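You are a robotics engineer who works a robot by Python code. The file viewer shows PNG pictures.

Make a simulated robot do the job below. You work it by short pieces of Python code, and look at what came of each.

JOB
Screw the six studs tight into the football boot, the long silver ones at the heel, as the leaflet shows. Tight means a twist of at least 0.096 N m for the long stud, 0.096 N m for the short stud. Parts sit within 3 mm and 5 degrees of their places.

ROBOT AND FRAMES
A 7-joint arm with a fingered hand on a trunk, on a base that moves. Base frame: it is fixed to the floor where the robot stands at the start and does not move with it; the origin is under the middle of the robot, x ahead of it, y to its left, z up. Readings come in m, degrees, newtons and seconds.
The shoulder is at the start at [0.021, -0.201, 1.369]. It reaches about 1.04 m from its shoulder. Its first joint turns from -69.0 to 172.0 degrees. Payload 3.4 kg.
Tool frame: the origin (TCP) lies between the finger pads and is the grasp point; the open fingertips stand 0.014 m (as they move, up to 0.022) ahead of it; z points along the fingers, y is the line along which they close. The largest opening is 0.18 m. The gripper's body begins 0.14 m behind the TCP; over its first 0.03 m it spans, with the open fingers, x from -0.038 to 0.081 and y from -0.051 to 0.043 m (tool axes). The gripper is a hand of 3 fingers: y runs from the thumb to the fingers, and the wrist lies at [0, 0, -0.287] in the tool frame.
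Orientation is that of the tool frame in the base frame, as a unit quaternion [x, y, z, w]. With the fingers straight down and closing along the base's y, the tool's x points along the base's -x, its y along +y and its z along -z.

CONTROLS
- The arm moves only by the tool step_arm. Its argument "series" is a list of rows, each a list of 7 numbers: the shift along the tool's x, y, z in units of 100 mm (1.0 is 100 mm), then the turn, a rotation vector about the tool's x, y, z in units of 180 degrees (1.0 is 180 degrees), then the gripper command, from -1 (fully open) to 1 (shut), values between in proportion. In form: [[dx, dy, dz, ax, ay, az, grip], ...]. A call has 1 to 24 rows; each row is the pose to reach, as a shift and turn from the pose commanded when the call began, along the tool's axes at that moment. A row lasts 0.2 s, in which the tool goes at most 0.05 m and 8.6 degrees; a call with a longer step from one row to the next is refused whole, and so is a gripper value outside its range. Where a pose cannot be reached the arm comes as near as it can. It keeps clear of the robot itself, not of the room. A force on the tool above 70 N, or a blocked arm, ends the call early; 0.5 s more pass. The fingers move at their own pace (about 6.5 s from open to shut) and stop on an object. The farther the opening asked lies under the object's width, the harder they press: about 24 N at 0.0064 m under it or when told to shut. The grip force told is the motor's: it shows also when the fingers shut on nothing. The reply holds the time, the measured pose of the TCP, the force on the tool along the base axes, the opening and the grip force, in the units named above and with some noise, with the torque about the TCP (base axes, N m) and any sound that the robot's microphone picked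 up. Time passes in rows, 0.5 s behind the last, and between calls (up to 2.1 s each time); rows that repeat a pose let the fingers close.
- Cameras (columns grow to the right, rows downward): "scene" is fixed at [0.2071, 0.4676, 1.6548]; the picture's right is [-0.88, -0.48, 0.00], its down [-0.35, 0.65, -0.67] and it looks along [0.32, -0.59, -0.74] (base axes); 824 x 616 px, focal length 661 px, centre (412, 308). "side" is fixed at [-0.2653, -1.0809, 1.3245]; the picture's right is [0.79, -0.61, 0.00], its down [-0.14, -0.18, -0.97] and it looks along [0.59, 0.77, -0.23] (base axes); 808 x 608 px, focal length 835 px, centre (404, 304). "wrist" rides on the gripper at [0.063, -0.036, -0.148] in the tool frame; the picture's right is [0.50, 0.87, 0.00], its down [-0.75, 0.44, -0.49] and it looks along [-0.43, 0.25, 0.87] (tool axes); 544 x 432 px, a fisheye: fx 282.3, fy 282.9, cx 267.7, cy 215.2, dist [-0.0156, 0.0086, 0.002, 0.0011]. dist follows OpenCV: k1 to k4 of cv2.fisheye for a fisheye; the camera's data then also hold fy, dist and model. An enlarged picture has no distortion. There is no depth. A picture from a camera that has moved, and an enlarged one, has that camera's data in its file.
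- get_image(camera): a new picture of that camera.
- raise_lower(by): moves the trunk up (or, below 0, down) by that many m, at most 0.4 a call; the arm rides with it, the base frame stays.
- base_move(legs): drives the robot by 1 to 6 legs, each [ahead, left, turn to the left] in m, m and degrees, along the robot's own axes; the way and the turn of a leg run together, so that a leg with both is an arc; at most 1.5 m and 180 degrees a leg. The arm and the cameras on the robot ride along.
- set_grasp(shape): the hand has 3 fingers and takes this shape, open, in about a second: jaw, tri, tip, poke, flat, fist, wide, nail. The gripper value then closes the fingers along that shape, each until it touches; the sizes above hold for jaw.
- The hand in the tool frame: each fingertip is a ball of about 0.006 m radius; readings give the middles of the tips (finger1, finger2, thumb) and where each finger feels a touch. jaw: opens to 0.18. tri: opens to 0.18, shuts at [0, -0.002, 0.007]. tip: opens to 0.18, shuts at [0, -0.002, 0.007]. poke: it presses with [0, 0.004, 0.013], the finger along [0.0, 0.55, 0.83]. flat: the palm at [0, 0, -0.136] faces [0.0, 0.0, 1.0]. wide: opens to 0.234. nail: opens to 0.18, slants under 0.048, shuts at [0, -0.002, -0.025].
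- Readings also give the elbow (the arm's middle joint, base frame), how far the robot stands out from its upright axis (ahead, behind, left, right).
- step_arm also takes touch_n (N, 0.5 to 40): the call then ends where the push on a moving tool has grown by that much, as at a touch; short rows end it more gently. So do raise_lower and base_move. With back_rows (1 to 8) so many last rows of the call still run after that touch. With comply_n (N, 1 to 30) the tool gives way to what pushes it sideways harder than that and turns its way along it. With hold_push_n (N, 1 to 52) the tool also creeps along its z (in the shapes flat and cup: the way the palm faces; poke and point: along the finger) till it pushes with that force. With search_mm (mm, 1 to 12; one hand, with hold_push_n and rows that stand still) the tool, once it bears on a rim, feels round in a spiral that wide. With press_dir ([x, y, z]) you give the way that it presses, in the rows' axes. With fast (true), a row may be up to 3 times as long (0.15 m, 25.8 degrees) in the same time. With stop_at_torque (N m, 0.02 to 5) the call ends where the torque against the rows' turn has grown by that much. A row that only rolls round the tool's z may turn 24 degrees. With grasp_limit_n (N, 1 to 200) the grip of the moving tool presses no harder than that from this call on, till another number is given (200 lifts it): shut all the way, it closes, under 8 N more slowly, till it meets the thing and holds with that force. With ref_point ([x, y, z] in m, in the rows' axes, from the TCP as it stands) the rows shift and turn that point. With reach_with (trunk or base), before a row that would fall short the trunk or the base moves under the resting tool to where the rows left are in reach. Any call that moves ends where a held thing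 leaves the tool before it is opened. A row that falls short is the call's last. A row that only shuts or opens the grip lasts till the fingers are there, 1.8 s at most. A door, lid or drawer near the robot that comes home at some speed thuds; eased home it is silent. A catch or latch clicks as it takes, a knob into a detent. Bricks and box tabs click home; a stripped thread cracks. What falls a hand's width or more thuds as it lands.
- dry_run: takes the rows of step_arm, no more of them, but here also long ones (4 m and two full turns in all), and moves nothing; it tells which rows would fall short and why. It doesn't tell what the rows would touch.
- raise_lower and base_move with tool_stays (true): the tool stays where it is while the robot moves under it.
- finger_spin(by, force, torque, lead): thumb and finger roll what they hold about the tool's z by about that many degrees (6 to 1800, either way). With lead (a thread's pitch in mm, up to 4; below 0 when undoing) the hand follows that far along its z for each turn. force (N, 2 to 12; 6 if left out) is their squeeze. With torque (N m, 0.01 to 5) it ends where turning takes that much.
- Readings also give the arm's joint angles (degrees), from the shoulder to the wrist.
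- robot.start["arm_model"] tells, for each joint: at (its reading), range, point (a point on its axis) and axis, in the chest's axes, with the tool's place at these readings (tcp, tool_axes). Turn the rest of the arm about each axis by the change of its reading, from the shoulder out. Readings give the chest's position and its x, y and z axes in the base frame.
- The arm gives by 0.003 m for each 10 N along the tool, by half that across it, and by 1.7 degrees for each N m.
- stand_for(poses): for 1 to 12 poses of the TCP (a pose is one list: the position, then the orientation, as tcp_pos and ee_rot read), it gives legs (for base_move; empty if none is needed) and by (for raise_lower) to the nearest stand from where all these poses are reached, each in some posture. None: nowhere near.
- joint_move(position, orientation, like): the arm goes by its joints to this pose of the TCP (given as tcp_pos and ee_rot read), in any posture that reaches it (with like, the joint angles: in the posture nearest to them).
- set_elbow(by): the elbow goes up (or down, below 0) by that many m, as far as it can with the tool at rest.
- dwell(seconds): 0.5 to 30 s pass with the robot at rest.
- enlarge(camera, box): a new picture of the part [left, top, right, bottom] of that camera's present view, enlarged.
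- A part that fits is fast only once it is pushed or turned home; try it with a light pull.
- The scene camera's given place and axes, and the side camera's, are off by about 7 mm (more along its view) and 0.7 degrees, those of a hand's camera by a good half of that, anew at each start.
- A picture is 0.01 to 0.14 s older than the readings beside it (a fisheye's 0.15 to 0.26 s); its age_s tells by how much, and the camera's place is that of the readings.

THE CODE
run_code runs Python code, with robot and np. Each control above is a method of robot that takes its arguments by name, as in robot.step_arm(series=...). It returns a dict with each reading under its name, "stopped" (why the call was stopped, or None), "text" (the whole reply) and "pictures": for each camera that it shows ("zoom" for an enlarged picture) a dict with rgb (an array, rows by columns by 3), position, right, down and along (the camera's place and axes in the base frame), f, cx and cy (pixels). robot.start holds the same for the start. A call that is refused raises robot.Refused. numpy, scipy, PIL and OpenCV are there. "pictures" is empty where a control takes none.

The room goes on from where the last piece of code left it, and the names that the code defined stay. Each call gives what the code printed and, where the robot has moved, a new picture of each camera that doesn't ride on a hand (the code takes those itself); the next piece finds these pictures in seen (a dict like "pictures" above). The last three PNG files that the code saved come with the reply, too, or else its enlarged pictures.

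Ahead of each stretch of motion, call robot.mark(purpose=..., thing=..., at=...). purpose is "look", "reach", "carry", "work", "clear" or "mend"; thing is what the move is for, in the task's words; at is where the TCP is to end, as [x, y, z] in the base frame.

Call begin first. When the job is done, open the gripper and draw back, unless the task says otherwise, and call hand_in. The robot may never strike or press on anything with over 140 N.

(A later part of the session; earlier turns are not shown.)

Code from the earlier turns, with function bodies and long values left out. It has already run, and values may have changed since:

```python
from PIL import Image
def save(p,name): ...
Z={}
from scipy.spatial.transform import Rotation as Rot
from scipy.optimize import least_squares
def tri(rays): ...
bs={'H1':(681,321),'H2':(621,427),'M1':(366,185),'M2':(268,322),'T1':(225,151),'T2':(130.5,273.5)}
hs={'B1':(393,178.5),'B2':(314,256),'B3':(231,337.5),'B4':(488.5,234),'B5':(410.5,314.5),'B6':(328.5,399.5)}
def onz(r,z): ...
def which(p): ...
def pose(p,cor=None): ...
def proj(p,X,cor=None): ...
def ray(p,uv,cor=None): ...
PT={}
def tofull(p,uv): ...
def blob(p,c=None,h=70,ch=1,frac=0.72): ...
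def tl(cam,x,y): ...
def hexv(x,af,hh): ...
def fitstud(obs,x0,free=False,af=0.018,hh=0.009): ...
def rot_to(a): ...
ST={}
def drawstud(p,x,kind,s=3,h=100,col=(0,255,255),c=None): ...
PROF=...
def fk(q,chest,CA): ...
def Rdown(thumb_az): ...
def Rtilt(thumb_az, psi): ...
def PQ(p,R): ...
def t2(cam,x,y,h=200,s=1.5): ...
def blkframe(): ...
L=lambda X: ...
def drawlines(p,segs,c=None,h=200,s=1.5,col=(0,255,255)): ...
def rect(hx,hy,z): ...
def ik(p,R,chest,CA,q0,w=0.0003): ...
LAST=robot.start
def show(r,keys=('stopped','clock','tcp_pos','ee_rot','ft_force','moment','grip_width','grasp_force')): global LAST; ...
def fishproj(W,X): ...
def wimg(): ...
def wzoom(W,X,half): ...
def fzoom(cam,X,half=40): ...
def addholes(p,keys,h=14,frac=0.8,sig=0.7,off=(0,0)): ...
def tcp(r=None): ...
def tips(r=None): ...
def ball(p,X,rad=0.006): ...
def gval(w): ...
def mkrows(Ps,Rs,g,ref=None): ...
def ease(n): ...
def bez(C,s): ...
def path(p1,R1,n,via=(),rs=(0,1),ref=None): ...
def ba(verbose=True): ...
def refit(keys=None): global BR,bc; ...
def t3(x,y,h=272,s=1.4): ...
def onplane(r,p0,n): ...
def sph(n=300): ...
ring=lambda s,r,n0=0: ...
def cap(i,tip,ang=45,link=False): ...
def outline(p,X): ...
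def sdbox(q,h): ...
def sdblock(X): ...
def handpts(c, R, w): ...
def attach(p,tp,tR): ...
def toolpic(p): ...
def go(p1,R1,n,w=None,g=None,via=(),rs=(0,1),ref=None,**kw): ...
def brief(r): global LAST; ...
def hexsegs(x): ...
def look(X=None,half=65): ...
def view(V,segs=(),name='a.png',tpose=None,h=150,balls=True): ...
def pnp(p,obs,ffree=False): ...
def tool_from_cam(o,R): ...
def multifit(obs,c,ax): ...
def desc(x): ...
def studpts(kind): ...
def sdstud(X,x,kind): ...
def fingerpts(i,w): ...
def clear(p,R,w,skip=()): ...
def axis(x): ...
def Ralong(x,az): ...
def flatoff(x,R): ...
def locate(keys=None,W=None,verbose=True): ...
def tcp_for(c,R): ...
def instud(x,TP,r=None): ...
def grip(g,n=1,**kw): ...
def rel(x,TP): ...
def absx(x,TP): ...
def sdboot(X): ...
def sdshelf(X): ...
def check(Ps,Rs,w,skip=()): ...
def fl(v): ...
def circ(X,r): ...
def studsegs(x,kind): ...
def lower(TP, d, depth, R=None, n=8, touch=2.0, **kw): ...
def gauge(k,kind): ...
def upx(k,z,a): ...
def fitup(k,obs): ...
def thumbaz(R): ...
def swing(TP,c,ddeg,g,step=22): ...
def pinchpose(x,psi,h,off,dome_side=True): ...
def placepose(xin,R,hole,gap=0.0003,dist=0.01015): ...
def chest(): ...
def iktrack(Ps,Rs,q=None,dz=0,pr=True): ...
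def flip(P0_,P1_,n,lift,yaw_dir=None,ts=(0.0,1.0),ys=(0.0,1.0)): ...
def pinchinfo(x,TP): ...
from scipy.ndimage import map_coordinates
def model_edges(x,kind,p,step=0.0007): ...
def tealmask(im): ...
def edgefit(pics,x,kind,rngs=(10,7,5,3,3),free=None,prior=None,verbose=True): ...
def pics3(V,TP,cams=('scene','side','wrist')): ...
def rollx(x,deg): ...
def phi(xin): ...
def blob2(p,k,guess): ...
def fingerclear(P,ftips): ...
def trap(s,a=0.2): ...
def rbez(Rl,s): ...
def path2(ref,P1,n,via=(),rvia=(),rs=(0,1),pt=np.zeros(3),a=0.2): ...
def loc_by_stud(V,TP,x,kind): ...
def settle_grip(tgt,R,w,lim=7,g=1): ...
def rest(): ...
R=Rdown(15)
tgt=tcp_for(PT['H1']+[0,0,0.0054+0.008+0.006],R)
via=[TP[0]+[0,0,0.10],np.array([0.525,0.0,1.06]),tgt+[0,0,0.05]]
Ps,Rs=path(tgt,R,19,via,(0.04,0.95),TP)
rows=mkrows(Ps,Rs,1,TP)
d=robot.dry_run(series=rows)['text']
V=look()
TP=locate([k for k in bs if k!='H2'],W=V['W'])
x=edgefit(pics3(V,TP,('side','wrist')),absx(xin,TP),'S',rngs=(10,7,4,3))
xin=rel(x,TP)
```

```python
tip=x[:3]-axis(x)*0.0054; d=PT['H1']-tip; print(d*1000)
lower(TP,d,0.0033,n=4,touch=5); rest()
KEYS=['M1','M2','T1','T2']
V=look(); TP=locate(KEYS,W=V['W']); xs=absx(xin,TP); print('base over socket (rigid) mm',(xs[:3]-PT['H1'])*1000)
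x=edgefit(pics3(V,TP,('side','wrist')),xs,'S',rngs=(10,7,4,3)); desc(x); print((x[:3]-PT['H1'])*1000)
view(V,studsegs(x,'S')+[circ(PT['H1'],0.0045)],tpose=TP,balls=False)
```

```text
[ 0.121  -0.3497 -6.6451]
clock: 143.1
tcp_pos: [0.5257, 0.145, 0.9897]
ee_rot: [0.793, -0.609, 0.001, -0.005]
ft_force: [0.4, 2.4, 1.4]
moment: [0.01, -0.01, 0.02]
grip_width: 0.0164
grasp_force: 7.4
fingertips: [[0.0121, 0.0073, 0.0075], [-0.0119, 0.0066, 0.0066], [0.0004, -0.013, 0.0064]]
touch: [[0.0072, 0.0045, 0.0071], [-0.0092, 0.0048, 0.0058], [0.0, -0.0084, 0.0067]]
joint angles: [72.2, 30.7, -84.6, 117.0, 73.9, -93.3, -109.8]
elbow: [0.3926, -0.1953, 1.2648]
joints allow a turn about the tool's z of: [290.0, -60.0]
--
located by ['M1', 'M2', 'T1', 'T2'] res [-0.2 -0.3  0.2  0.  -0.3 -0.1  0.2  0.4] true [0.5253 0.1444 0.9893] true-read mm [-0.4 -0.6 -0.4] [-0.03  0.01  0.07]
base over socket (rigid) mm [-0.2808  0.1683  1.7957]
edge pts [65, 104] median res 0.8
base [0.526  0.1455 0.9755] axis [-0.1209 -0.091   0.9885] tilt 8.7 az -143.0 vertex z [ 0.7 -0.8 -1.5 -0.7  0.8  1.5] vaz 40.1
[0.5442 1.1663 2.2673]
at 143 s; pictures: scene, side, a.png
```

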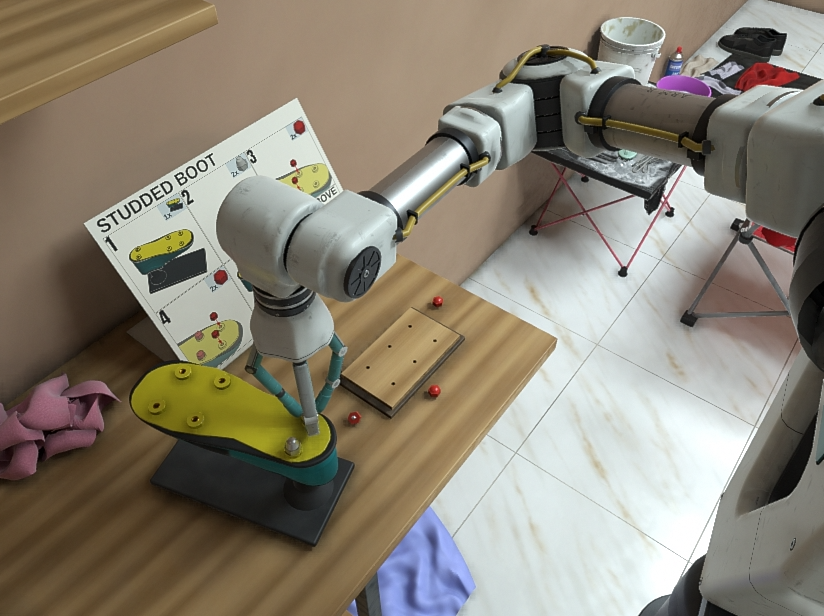

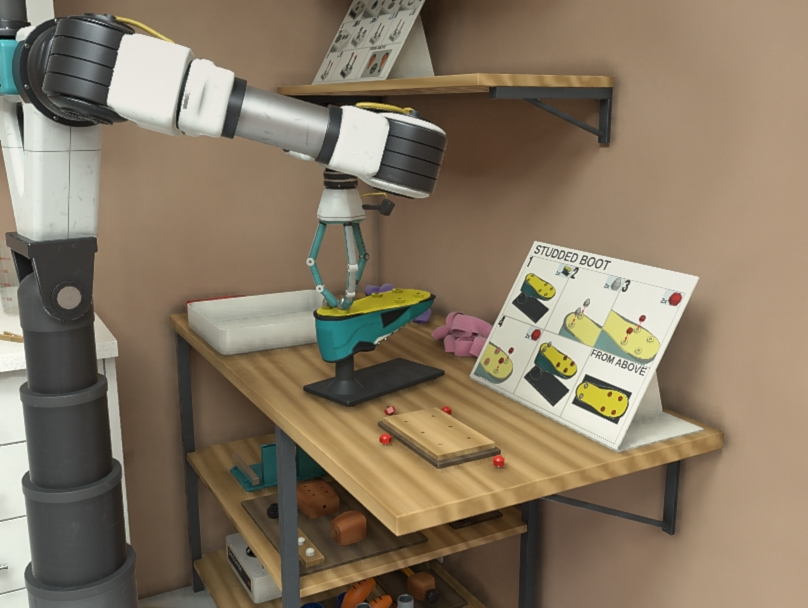

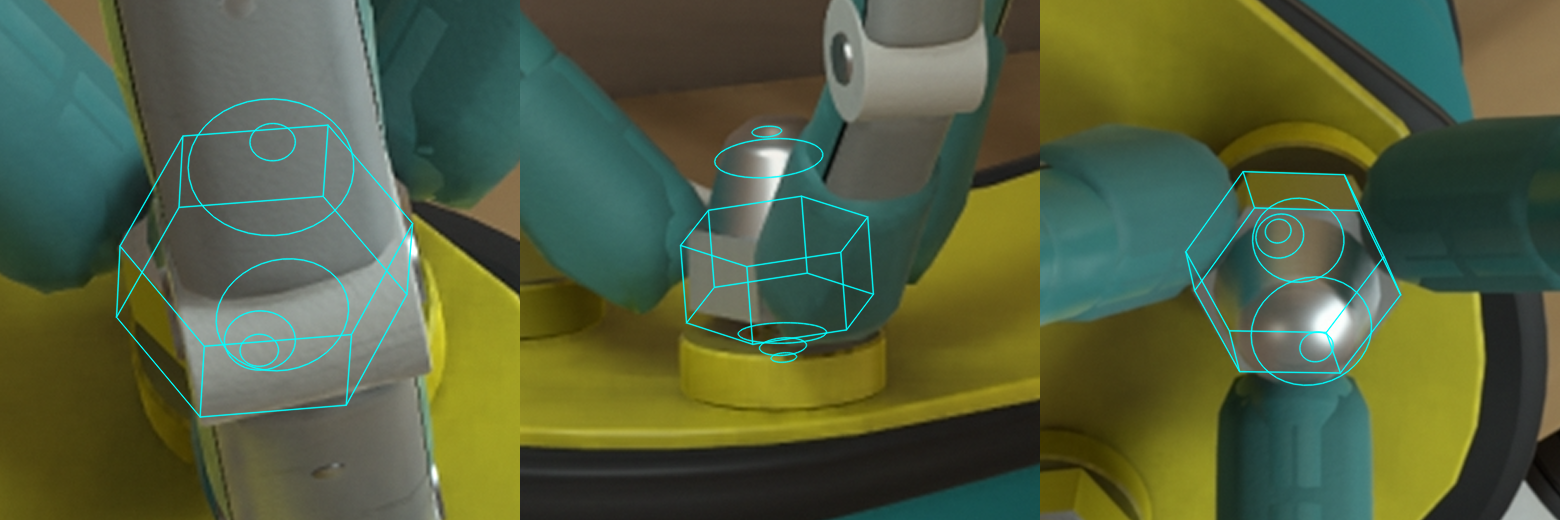

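```python
def rollrows(deg,g,sh=(0,0,0),a0=0,step=24):
    s=np.sign(deg); A=abs(deg)
    if A<=24: ang=[A/2,A]
    else:
        n=int(np.ceil((A-24)/step)); ang=list(np.linspace(12,A-12,n+1))+[A]
    return [list(map(float,sh))+[0,0,float((a0+s*a)/180),g] for a in ang]
def seat(k,kind,z0,az,name='a.png'):
    global V,TP
    rest(); V=look(PT[k]+[0,0,0.008]); TP=locate(KEYS,W=V['W'],verbose=False)
    y=edgefit(pics3(V,TP,('wrist',)),upx(k,z0,az),kind,rngs=(10,7,4,3),free=[1,1,0,0,0,1],verbose=False)
    a=np.degrees(Rot.from_rotvec(y[3:]).as_euler('xyz')[2])
    print('TCP over socket mm',((TP[0]-PT[k])*1000).round(1),'thumb',thumbaz(TP[1]).round(1),'lean',np.degrees(TP[1][:2,2]).round(1),'hex az',round(a%60,1),'seen offset',((y[:3]-PT[k])*1000).round(1))
    view(V,hexsegs(upx(k,z0,a))+[circ(PT[k]+[0,0,z0+PROF[kind][-1][1]],0.002)],tpose=TP,balls=False,h=120,name=name); return a
seat('H1','S',0.0033,thumbaz(TP[1])+28,'a.png')
robot.mark(purpose='work',thing='screw the second long silver stud into the heel',at=fl(PT['H1']+[0,0,0.014]))
brief(robot.step_arm(series=rollrows(240,1),stop_at_torque=0.08))
seat('H1','S',0.0027,thumbaz(tcp()[1])+28,'b.png')
```

```text
TCP over socket mm [-0.2  0.1 16.1] thumb 15.0 lean [0.4 0.4] hex az 42.7 seen offset [0.  0.2 3.3]
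clock: 145.9
tcp_pos: [0.5262, 0.145, 0.9903]
ee_rot: [0.925, 0.38, 0.0, -0.001]
ft_force: [-0.9, 1.1, 3.4]
moment: [-0.01, 0.0, 0.03]
grip_width: 0.0165
grasp_force: 6.7
fingertips: [[0.0133, 0.0067, 0.0064], [-0.0125, 0.0056, 0.0065], [-0.0003, -0.0139, 0.0072]]
touch: [[0.0096, 0.004, 0.0068], [-0.0081, 0.0046, 0.0057], [0.0001, -0.0098, 0.0069]]
joint angles: [65.0, 29.0, -76.5, 116.2, 70.3, -100.2, 128.3]
elbow: [0.3821, -0.1865, 1.2311]
joints allow a turn about the tool's z of: [50.0, -300.0]
--
TCP over socket mm [ 0.  -0.5 15.6] thumb 135.3 lean [-0. -0.] hex az 46.9 seen offset [-0.2  0.3  2.7]
at 146 s; pictures: scene, side, a.png, b.png
```

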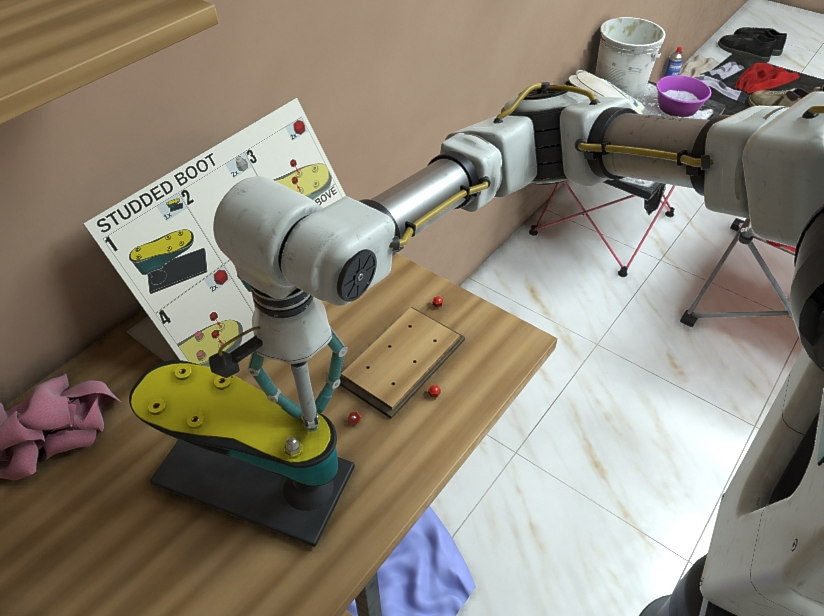

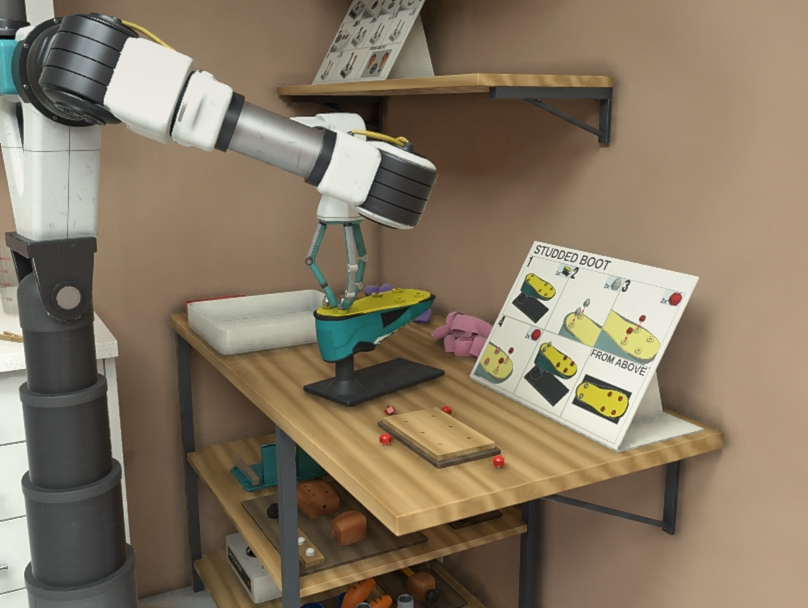

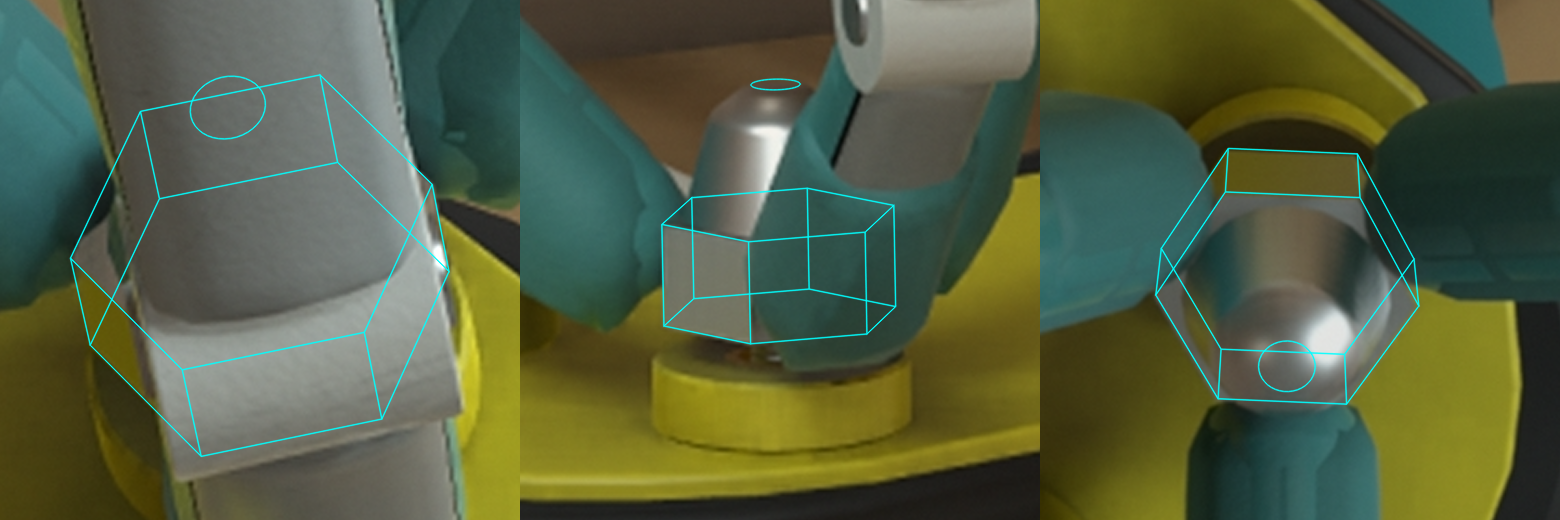

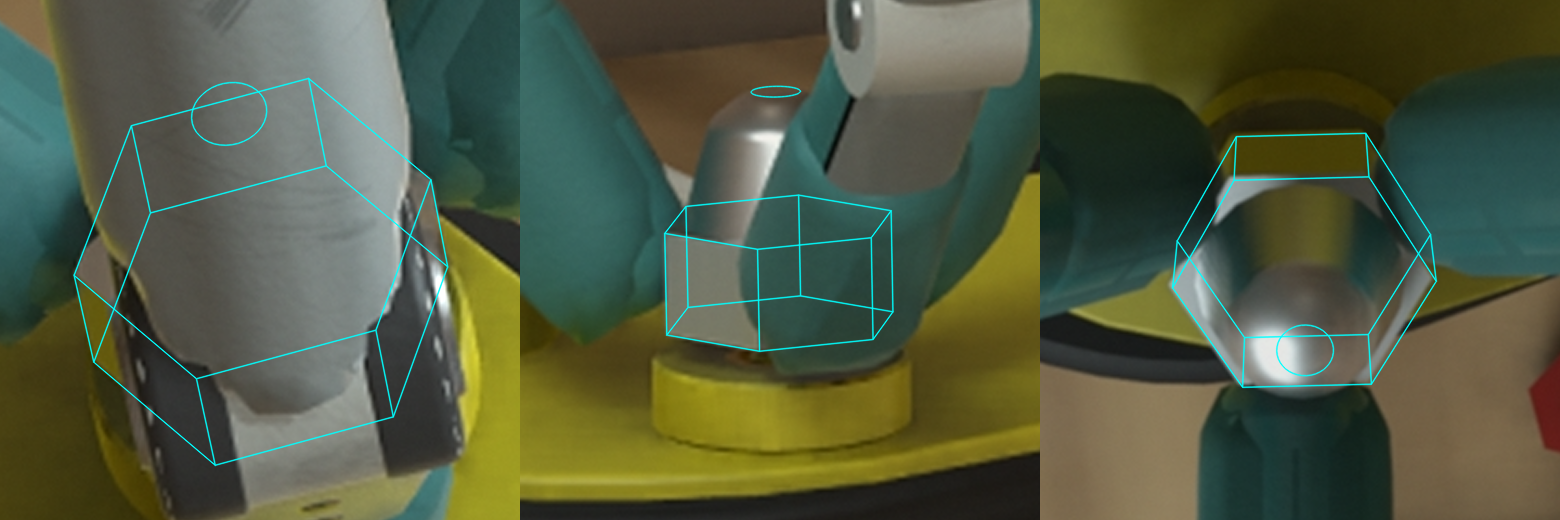

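```python
def regrip(k,zc,back,w=0.0235,lim=7,lift=0.0):
    """open, roll back by 'back' degrees, shut with the ball centres zc over the socket"""
    g=gval(w); sh=TP[1].T@(PT[k]+[0,0,zc+0.007]-TP[0])*10; sh[:2]*=0.6; up=np.array([0,0,-lift*10])
    rows=[[0,0,0,0,0,0,g],fl(sh+up)+[0,0,-8/180,g]]
    n=int(np.ceil((back-16)/24))
    rows+=[fl(sh+up)+[0,0,float(-a/180),g] for a in np.linspace(8,back-8,n+1)[1:]]
    rows+=[fl(sh)+[0,0,float(-back/180),g],fl(sh)+[0,0,float(-back/180),1]]
    r=robot.step_arm(series=rows,grasp_limit_n=lim); one(r); return r
def one(r):
    global LAST; LAST=r
    known=('clock','tcp_pos','ee_rot','ft_force','mean force','moment','grip_width','grasp_force','shape','fingertips','touch','joint','elbow','trunk','robot x','stands','chest')
    print('t',r['clock'],'F',r['ft_force'],'M',r['moment'],'w',r['grip_width'],'gf',r['grasp_force'],'q7',r['joint angles'][6],'elbow z',r['elbow'][2],[l for l in r['text'].split('\n') if not l.startswith(known)])
def relocate():
    global TP
    TP=locate(KEYS,verbose=False)
for i in range(3):
    r=regrip('H1',0.0090-0.0005*i,240,lift=0.001*i/2)
    if r['stopped']: break
    r=robot.step_arm(series=rollrows(240,1),stop_at_torque=0.07); one(r); rest(); relocate(); print(((TP[0]-PT['H1'])*1000).round(1))
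    if r['stopped']: break
seat('H1','S',0.0011,thumbaz(tcp()[1])+30,'a.png')
```

```text
t 150.6 F [-0.1, 0.9, 1.5] M [0.0, 0.0, 0.01] w 0.016 gf 6.9 q7 -108.2 elbow z 1.3093 []
t 153.4 F [0.7, 3.0, 0.6] M [0.04, 0.02, 0.01] w 0.0164 gf 6.4 q7 128.4 elbow z 1.2294 []
[ 0.9 -0.5 14.8]
t 157.8 F [0.0, -0.8, 0.5] M [-0.04, 0.01, -0.01] w 0.0156 gf 5.2 q7 -107.8 elbow z 1.3091 []
t 160.6 F [2.2, 0.2, 0.8] M [-0.02, 0.02, 0.0] w 0.0163 gf 6.4 q7 128.2 elbow z 1.2273 []
[ 0.9 -0.4 15. ]
t 165.4 F [-0.1, 0.6, 0.2] M [0.02, 0.02, 0.01] w 0.0178 gf 7.0 q7 -107.9 elbow z 1.3117 []
t 168.2 F [1.3, -0.8, 0.1] M [0.01, 0.0, 0.02] w 0.0166 gf 6.0 q7 128.6 elbow z 1.2278 []
[-0.3 -0.1 15.3]
TCP over socket mm [-0.3 -0.1 15.3] thumb 135.6 lean [0.3 0.2] hex az 56.1 seen offset [-0.2  0.5  1.1]
at 168 s; pictures: scene, side, a.png
```

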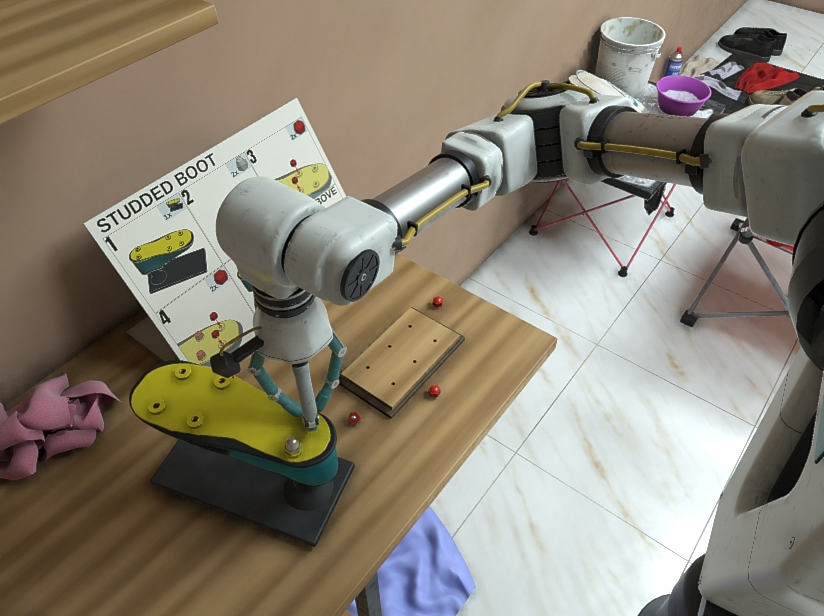

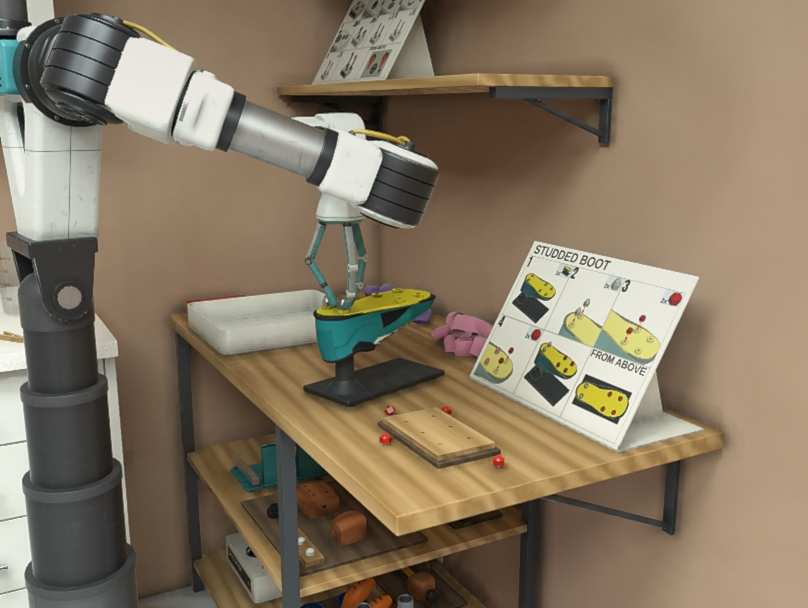

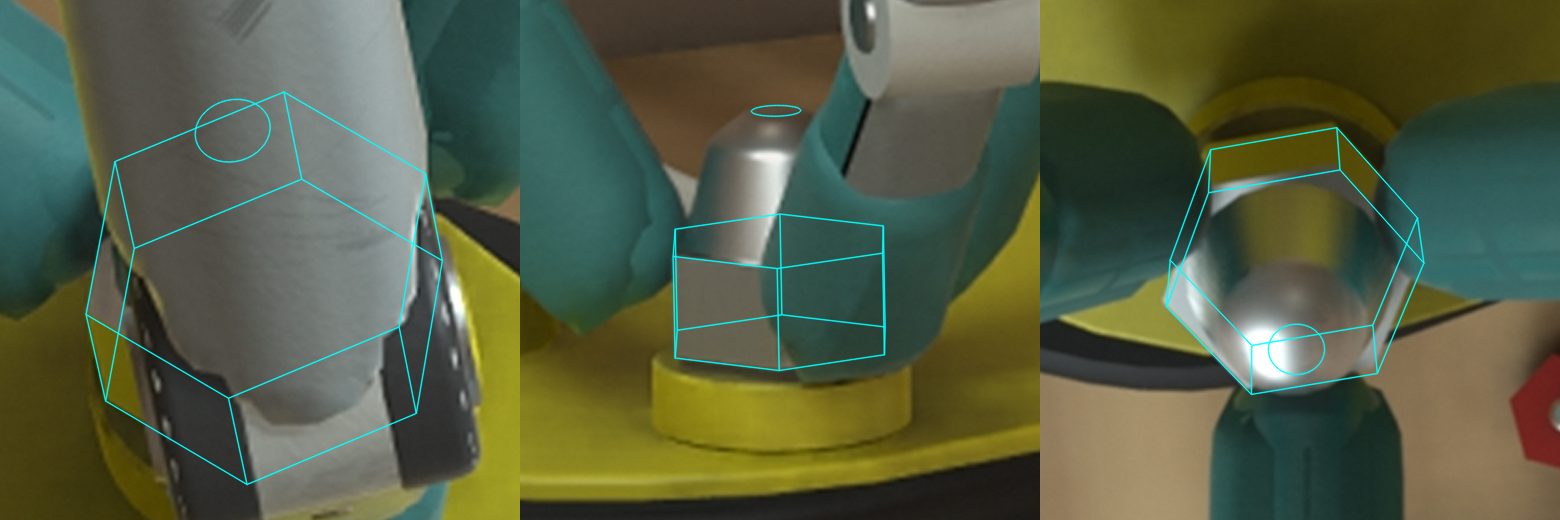

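```python
for i,(b,d) in enumerate(((250,250),(243,230))):
    r=regrip('H1',0.0076-0.0005*i,b,lift=0.0015)
    if r['stopped']: break
    r=robot.step_arm(series=rollrows(d,1),stop_at_torque=0.06); one(r); rest(); relocate(); print(((TP[0]-PT['H1'])*1000).round(1))
    if r['stopped']: break
seat('H1','S',0.0001,thumbaz(tcp()[1])+34,'a.png')
```

```text
t 172.7 F [0.4, -0.3, 0.9] M [0.01, -0.01, 0.01] w 0.017 gf 6.9 q7 -117.9 elbow z 1.3142 []
t 175.7 F [0.7, 2.1, 0.2] M [-0.03, -0.02, 0.04] w 0.0167 gf 7.6 q7 128.1 elbow z 1.2248 []
[ 0.1  0.3 15. ]
t 180.2 F [0.4, 0.2, -0.6] M [0.0, 0.0, -0.01] w 0.0166 gf 4.8 q7 -111.2 elbow z 1.3095 []
t 183.0 F [0.9, 0.9, -0.1] M [0.01, -0.05, 0.03] w 0.0172 gf 7.2 q7 115.6 elbow z 1.2328 []
[ 0.3  0.4 14.1]
TCP over socket mm [ 0.3  0.4 14.1] thumb 148.6 lean [ 0.2 -0.3] hex az 7.2 seen offset [-0.2  0.6  0.1]
at 183 s; pictures: scene, side, a.png
```

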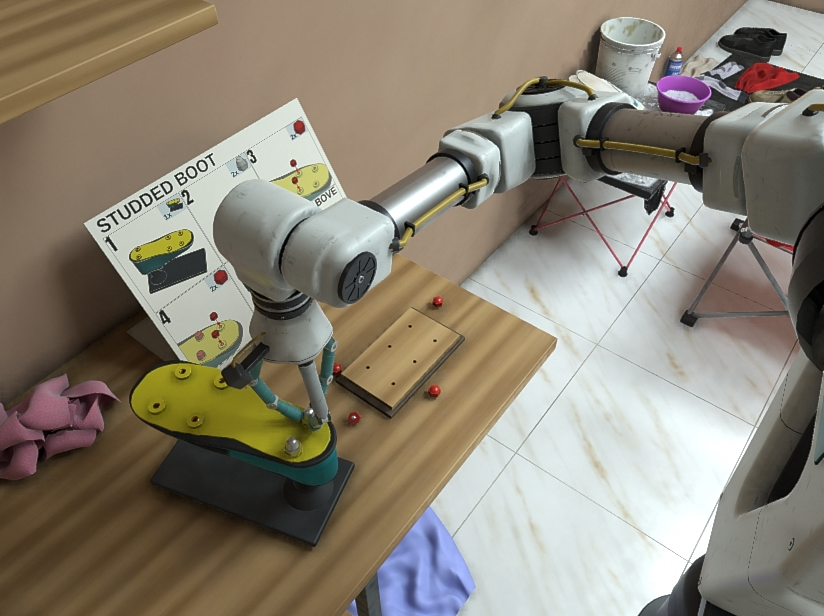

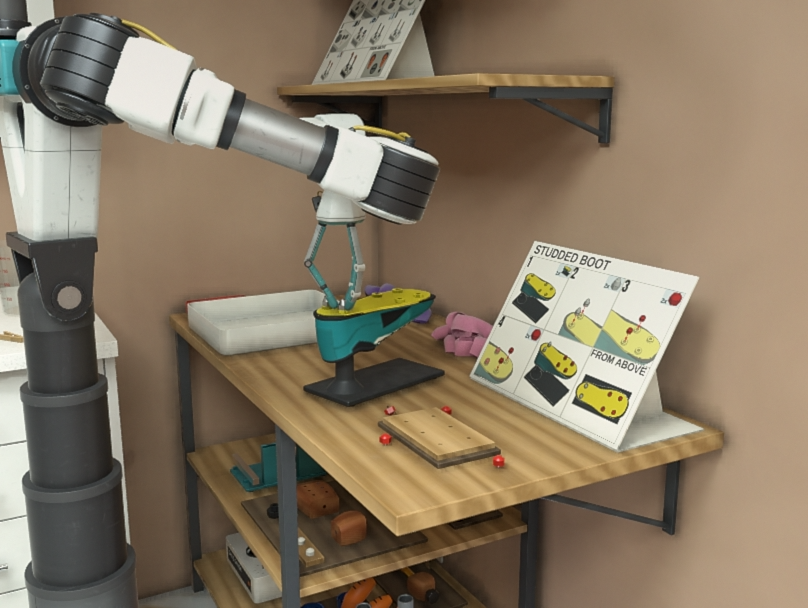

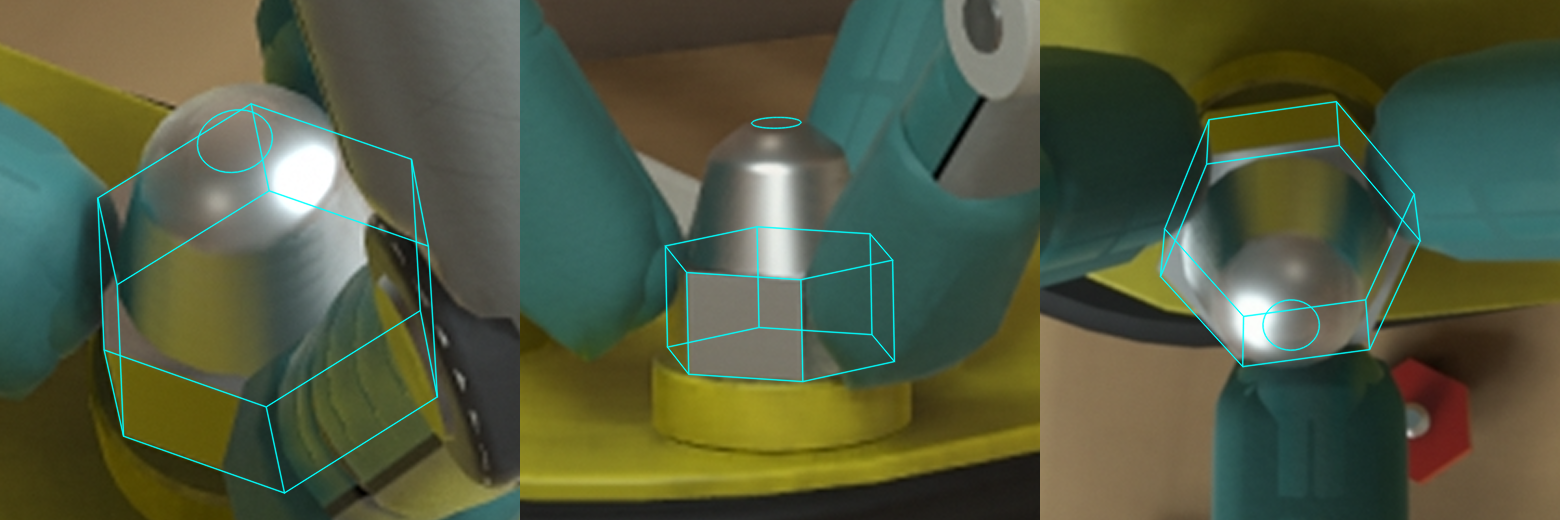

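```python
def tighten(n=22,step=2.0,tq=0.11):
    rows=[[0,0,0,0,0,0,1]]*2+[[0,0,0,0,0,step*(i+1)/180,1] for i in range(n)]
    r=robot.step_arm(series=rows,stop_at_torque=tq,grasp_limit_n=20); one(r); print(r.get('touch')); return r
tighten()
seat('H1','S',0.0001,thumbaz(tcp()[1])+42,'a.png')
```

```text
t 187.5 F [2.5, 0.0, -0.1] M [0.01, -0.03, 0.16] w 0.0178 gf 19.8 q7 136.3 elbow z 1.2175 ['stopped in row 14: the torque grew by the amount asked; the commanded pose is now the measured one']
[[0.008, 0.0044, 0.0065], [-0.0084, 0.0055, 0.006], [0.0007, -0.0097, 0.0059]]
TCP over socket mm [ 0.2 -0.8 13.6] thumb 126.5 lean [0.1 0. ] hex az 50.1 seen offset [-0.1 -0.2  0.1]
at 188 s; pictures: scene, side, a.png
```

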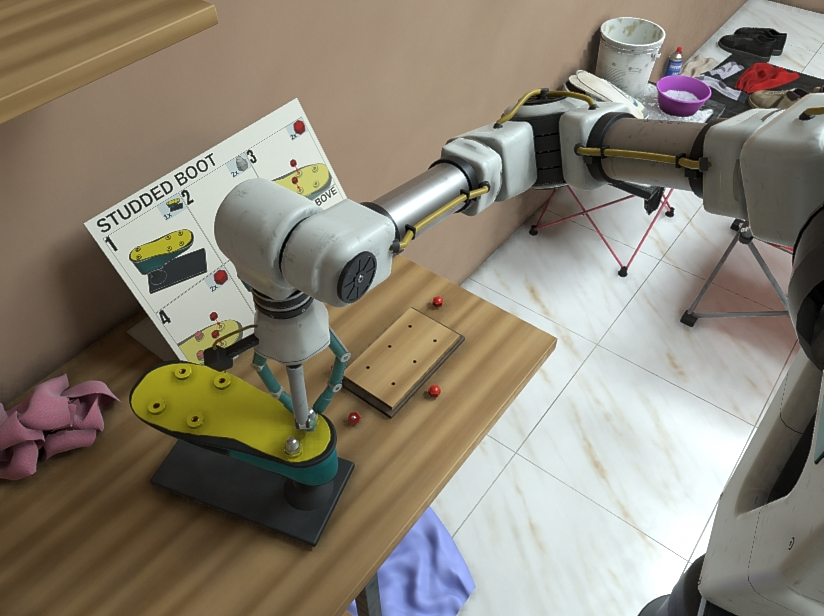

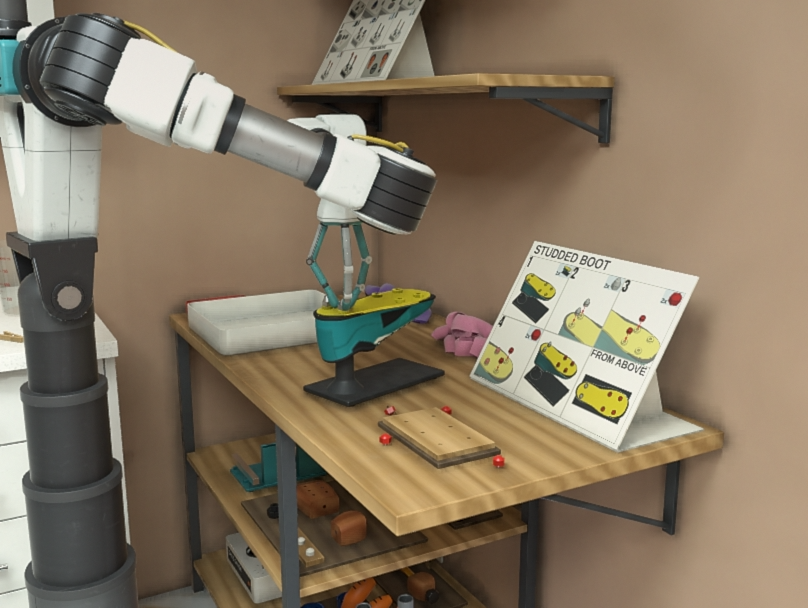

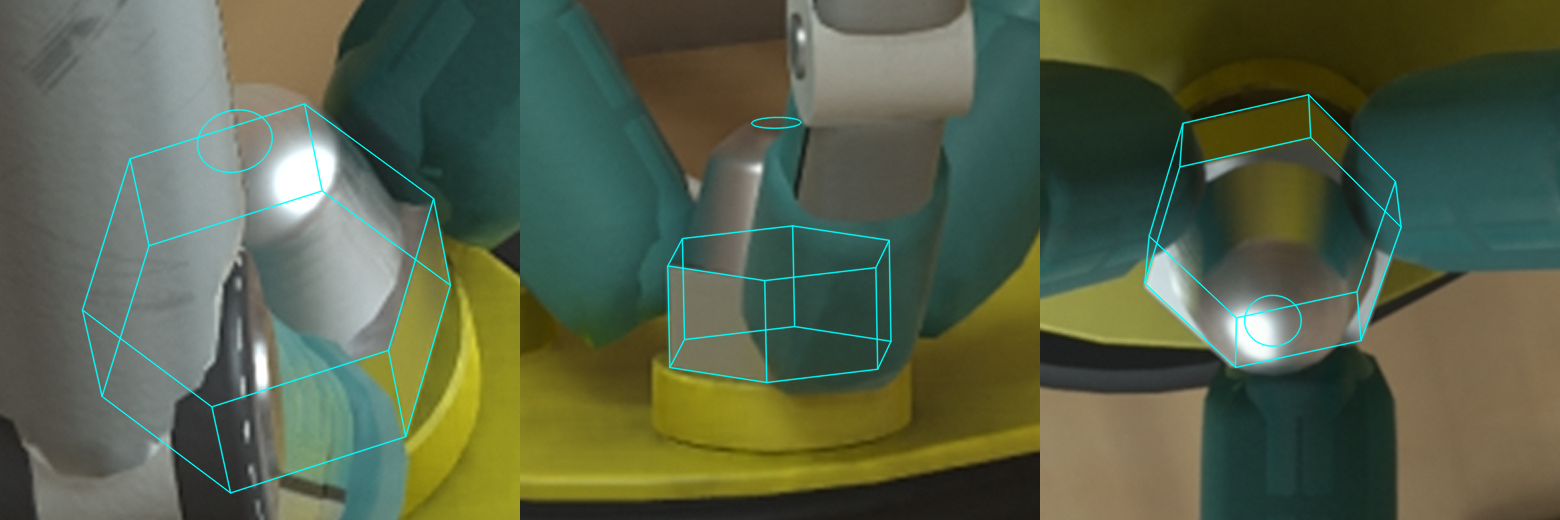

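```python
ST['S2']=upx('H1',0,50)
def remeasure(k,free=None):
    x=ST[k]; pics=[fzoom(c,x[:3]+axis(x)*0.005) for c in ('scene','side')]
    y=edgefit(pics,x,k[0],rngs=(6,4,3),free=free); desc(y); return y,np.hstack([drawlines(p,studsegs(y,k[0]),h=110,s=1.7) for p in pics])
ims=[]
for k in ('R1','R2','R3','R4'):
    x=ST[k]
    if k!='R3':
        Rm=Rot.from_rotvec(x[3:]).as_matrix(); x=np.r_[x[:3],0,0,np.arctan2(Rm[1,0],Rm[0,0])]
    y=edgefit([Z[k,'scene'],Z[k,'side']],x,'R',rngs=(4,3,3),free=None if k=='R3' else [1,1,1,0,0,1]); print(k,(y[:3]-ST[k][:3])*1000); desc(y); ST[k]=y
    ims.append(np.hstack([drawlines(fzoom(c,y[:3]+axis(y)*0.005),studsegs(y,'R'),h=110,s=1.7) for c in ('scene','side')]))
Image.fromarray(np.vstack([np.hstack(ims[:2]),np.hstack(ims[2:])])).save('a.png')
x=ST['R4']; R=Rdown(-61); tgt=tcp_for(x[:3]+[0,0,0.022],R); print(clear(tcp_for(x[:3]+[0,0,0.0055],R),R,0.025))
def travel(ref,P1,n,via,roll=None,rs=(0,1),a=0.1):
    Ps,_=path(P1[0],P1[1],n,via,ref=ref); R0,R1=ref[1],P1[1]; z0,z1=R0[:,2],R1[:,2]; v=np.cross(z0,z1); ang=np.arctan2(np.linalg.norm(v),z0@z1); v=v/max(np.linalg.norm(v),1e-9)
    ro=Rot.from_matrix((Rot.from_rotvec(v*ang).as_matrix()@R0).T@R1).as_rotvec()[2]
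    if roll and np.sign(ro)!=roll: ro+=roll*2*np.pi
    S=[trap((s-rs[0])/(rs[1]-rs[0]),a) for s in np.arange(1,n+1)/n]
    Rs=[Rot.from_rotvec(v*ang*s).as_matrix()@R0@Rot.from_euler('z',ro*s).as_matrix() for s in S]
    print('roll',np.degrees(ro).round(),'max step',max(np.degrees(Rot.from_matrix(a.T@b).magnitude()) for a,b in zip([R0]+Rs[:-1],Rs)).round(1),max(np.linalg.norm(a-b) for a,b in zip([ref[0]]+Ps[:-1],Ps)).round(3))
    return Ps,Rs
Ps,Rs=travel(TP,(tgt,R),24,[TP[0]+[0,0,0.08],np.array([0.50,0.0,1.03]),tgt+[0,0,0.10]],roll=-1,rs=(0.07,1),a=0.08)
check(Ps,Rs,0.025); rows=mkrows(Ps,Rs,gval(0.025),TP); print(robot.dry_run(series=rows)['text'])
```

```text
edge pts [187, 169] median res 0.02
R1 [-0.0134  0.2599 -0.1348]
base [ 0.5448 -0.2415  0.8062] axis [ 0. -0.  1.] tilt 0.0 az -0.0 vertex z [0. 0. 0. 0. 0. 0.] vaz 44.7
edge pts [141, 131] median res 0.02
R2 [-0.0767 -0.0268 -0.048 ]
base [ 0.6198 -0.0313  0.8061] axis [0. 0. 1.] tilt 0.0 az 0.0 vertex z [0. 0. 0. 0. 0. 0.] vaz 8.3
edge pts [204, 212] median res 0.06
R3 [0.1305 0.0612 0.0123]
base [0.5445 0.0344 0.8135] axis [ 0.1327 -0.5458 -0.8274] tilt 145.8 az -76.3 vertex z [ 3.5  5.4  2.  -3.5 -5.4 -2. ] vaz 40.0
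edge pts [174, 210] median res 0.01
R4 [ 0.1345  0.0369 -0.0273]
base [ 0.4617 -0.0693  0.8062] axis [0. 0. 1.] tilt 0.0 az 0.0 vertex z [0. 0. 0. 0. 0. 0.] vaz 28.8
{'table': [2.3, 2.3, 2.3], 'block': 2.7, 'R4': 2.2}
roll -173.0 max step 8.4 0.023
  table min 18.8 [172, 176, 184, 193, 202, 208, 210, 208, 203, 195, 184, 170, 155, 138, 121, 103, 86, 70, 55, 42, 32, 25, 20, 19]
  block min 11.0 [202, 205, 210, 215, 218, 217, 211, 202, 192, 179, 166, 152, 137, 120, 103, 86, 68, 52, 38, 27, 20, 17, 13, 11]
  S1 min 6.6 [7, 8, 12, 23]
  S2 min 2.9 [3, 3, 6, 10, 15, 21]
  boot min 5.1 [5, 10, 17, 26, 35, 42, 44, 44, 48, 53, 60, 63, 73, 86, 98, 110, 125, 138, 136, 134, 127, 121, 117, 115]
  shelf min 127.9 
  R4 min 7.6 [19, 11, 9, 8]
every row is in reach
fingertips at the last pose, as now bent (base frame): [[0.447, -0.067, 0.83], [0.465, -0.055, 0.83], [0.466, -0.078, 0.83]]
at 188 s; pictures: scene, side, a.png
```

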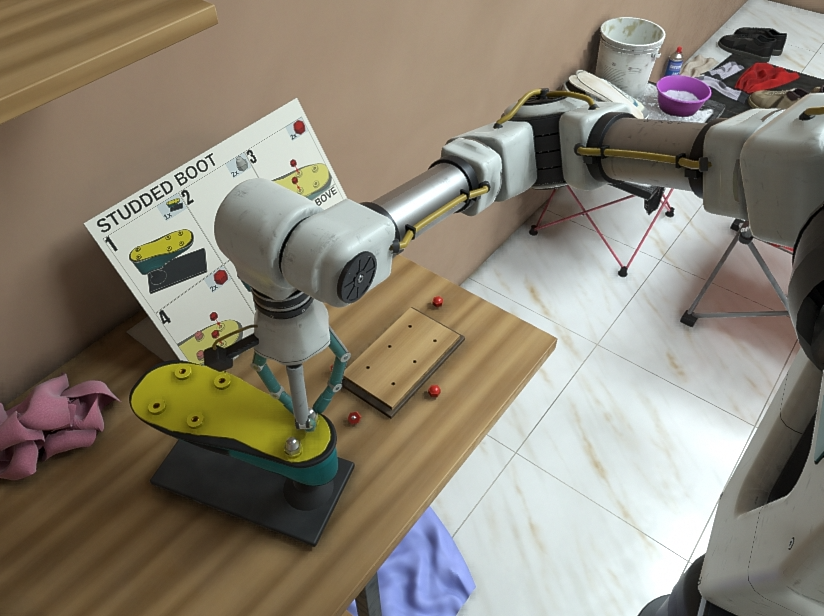

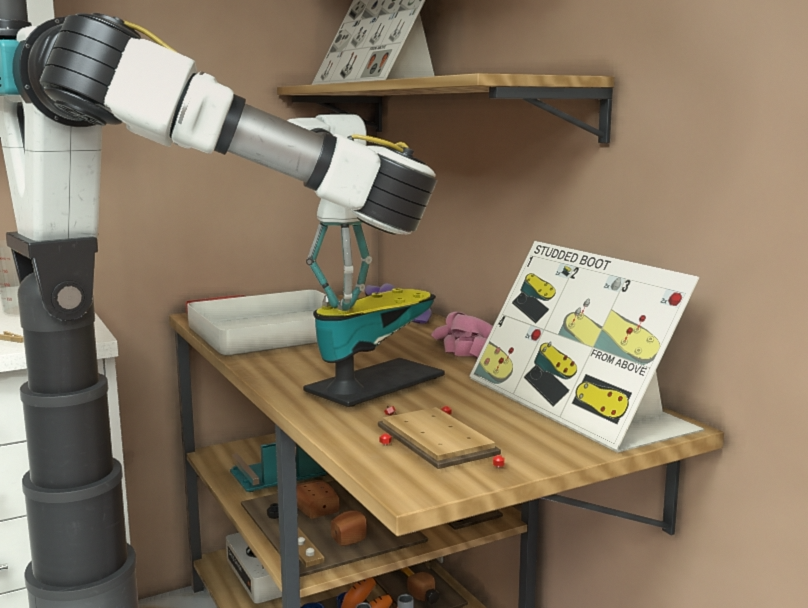

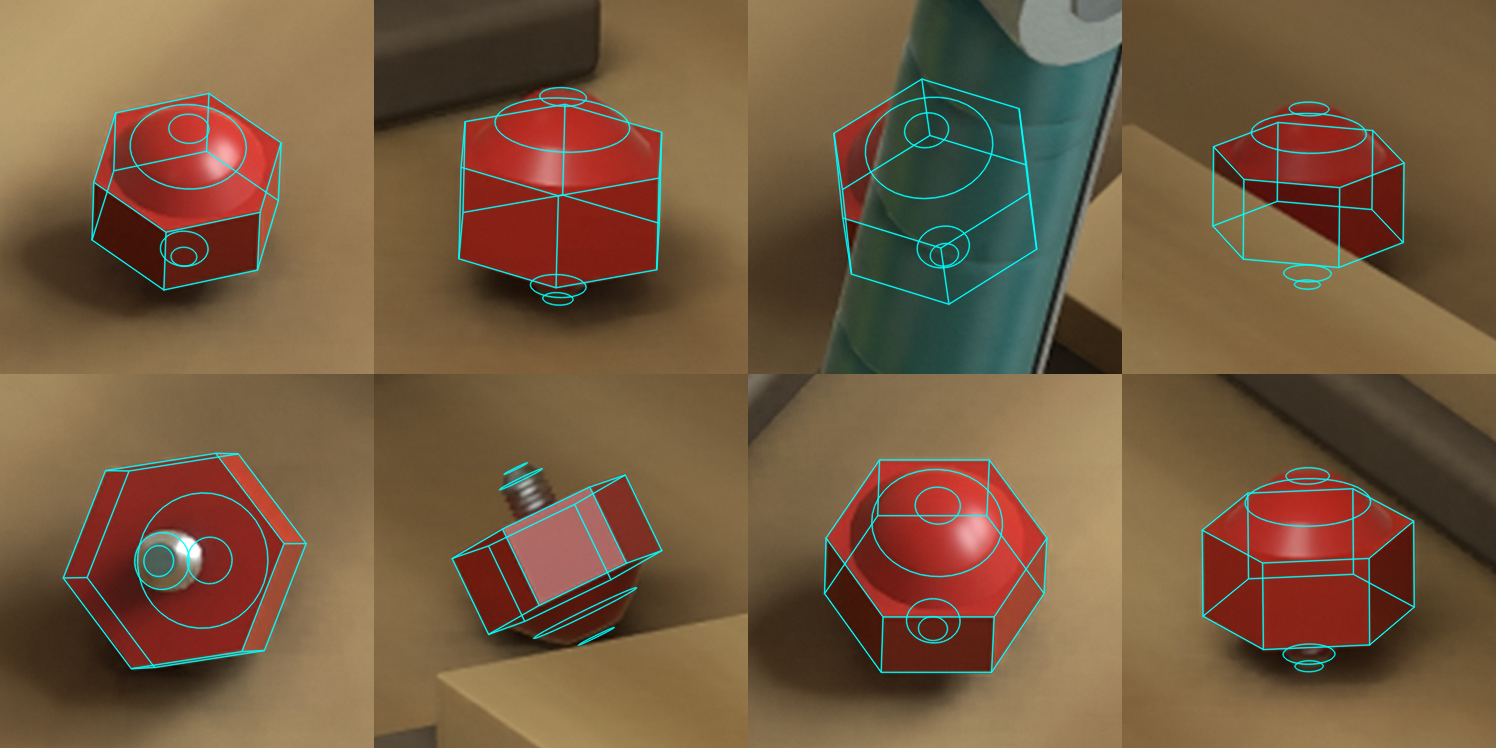

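```python
def locate(keys=None,W=None,verbose=True):
    tp,tR=tcp(); W=W or wimg(); Wg=attach(W,tp,tR); obs=[]
    for k in keys or hs:
        c=fishproj(Wg,PT[k])
        if not(12<c[0]<532 and 12<c[1]<420) or np.linalg.norm(c-[268,215])>285: continue
        p=wzoom(Wg,PT[k],45); pg=attach(p,tp,tR); uv=blob2(p,k,pg)
        if uv is None: continue
        rg=proj(pg,circ(PT[k],0.0042 if k[0]=='B' else 0.0056))-proj(pg,PT[k])+uv
        if map_coordinates(tealmask(p['rgb']),[rg[:,1],rg[:,0]],order=0,mode='nearest').sum()>0: continue
        obs.append((p,k,uv))
    def solve(obs):
        def f(x):
            R=Rot.from_rotvec(x[3:]).as_matrix()@tR
            return np.concatenate([(proj(attach(p,tp+x[:3],R),PT[k])-uv)/0.7 for p,k,uv in obs]+[x[:3]/0.001,x[3:]/0.002])
        return least_squares(f,np.zeros(6),x_scale=1e-3,loss='soft_l1',f_scale=2)
    s=solve(obs)
    while len(obs)>2 and np.abs(s.fun[:-6]).max()>1.6:
        obs=min([obs[:i]+obs[i+1:] for i in range(len(obs))],key=lambda o:solve(o).cost); s=solve(obs)
    P=(tp+s.x[:3],Rot.from_rotvec(s.x[3:]).as_matrix()@tR)
    if verbose or len(obs)<2: print('located by',[o[1] for o in obs],'res',s.fun[:-6].round(1),'true',P[0],'true-read mm',(s.x[:3]*1000).round(1))
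    return P
robot.mark(purpose='clear',thing='second long silver stud',at=fl(TP[0]))
one(robot.step_arm(series=[[0,0,0,0,0,0,gval(0.025)]]))
robot.mark(purpose='reach',thing='first short red stud',at=fl(x[:3]+[0,0,0.0125]))
one(robot.step_arm(series=rows)); rest()
V=look(x[:3]+[0,0,0.01]); TP=locate(W=V['W']); print('err',(TP[0]-tgt)*1000); loc_by_stud(V,TP,x,'R'); instud(x,TP)
view(V,hexsegs(x),tpose=TP,h=180)
```

```text
t 188.6 F [-0.1, -0.6, -0.4] M [0.02, 0.02, 0.0] w 0.0227 gf 0.1 q7 136.4 elbow z 1.2175 []
t 194.0 F [-0.1, -0.1, 0.5] M [0.04, -0.04, -0.01] w 0.0253 gf 0.1 q7 -49.4 elbow z 1.2434 []
located by ['B1', 'B3', 'B4', 'B6'] res [-0.1 -0.2 -0.2 -0.2  0.3  0.1 -0.2  0.3] true [ 0.4601 -0.0664  0.837 ] true-read mm [ 1.1 -0.3  0.3]
err [-1.417   2.3767  1.7752]
hand camera offset mm [0.0361 0.022  0.    ]
tips in stud frame: r [20.6 21.1 15. ] ang [-5.  9.  2.] h [23.8 24.4 23.3] centre [-0.   3.3 23.8] over table [29.  29.6 28.5]
at 194 s; pictures: scene, side, a.png
```

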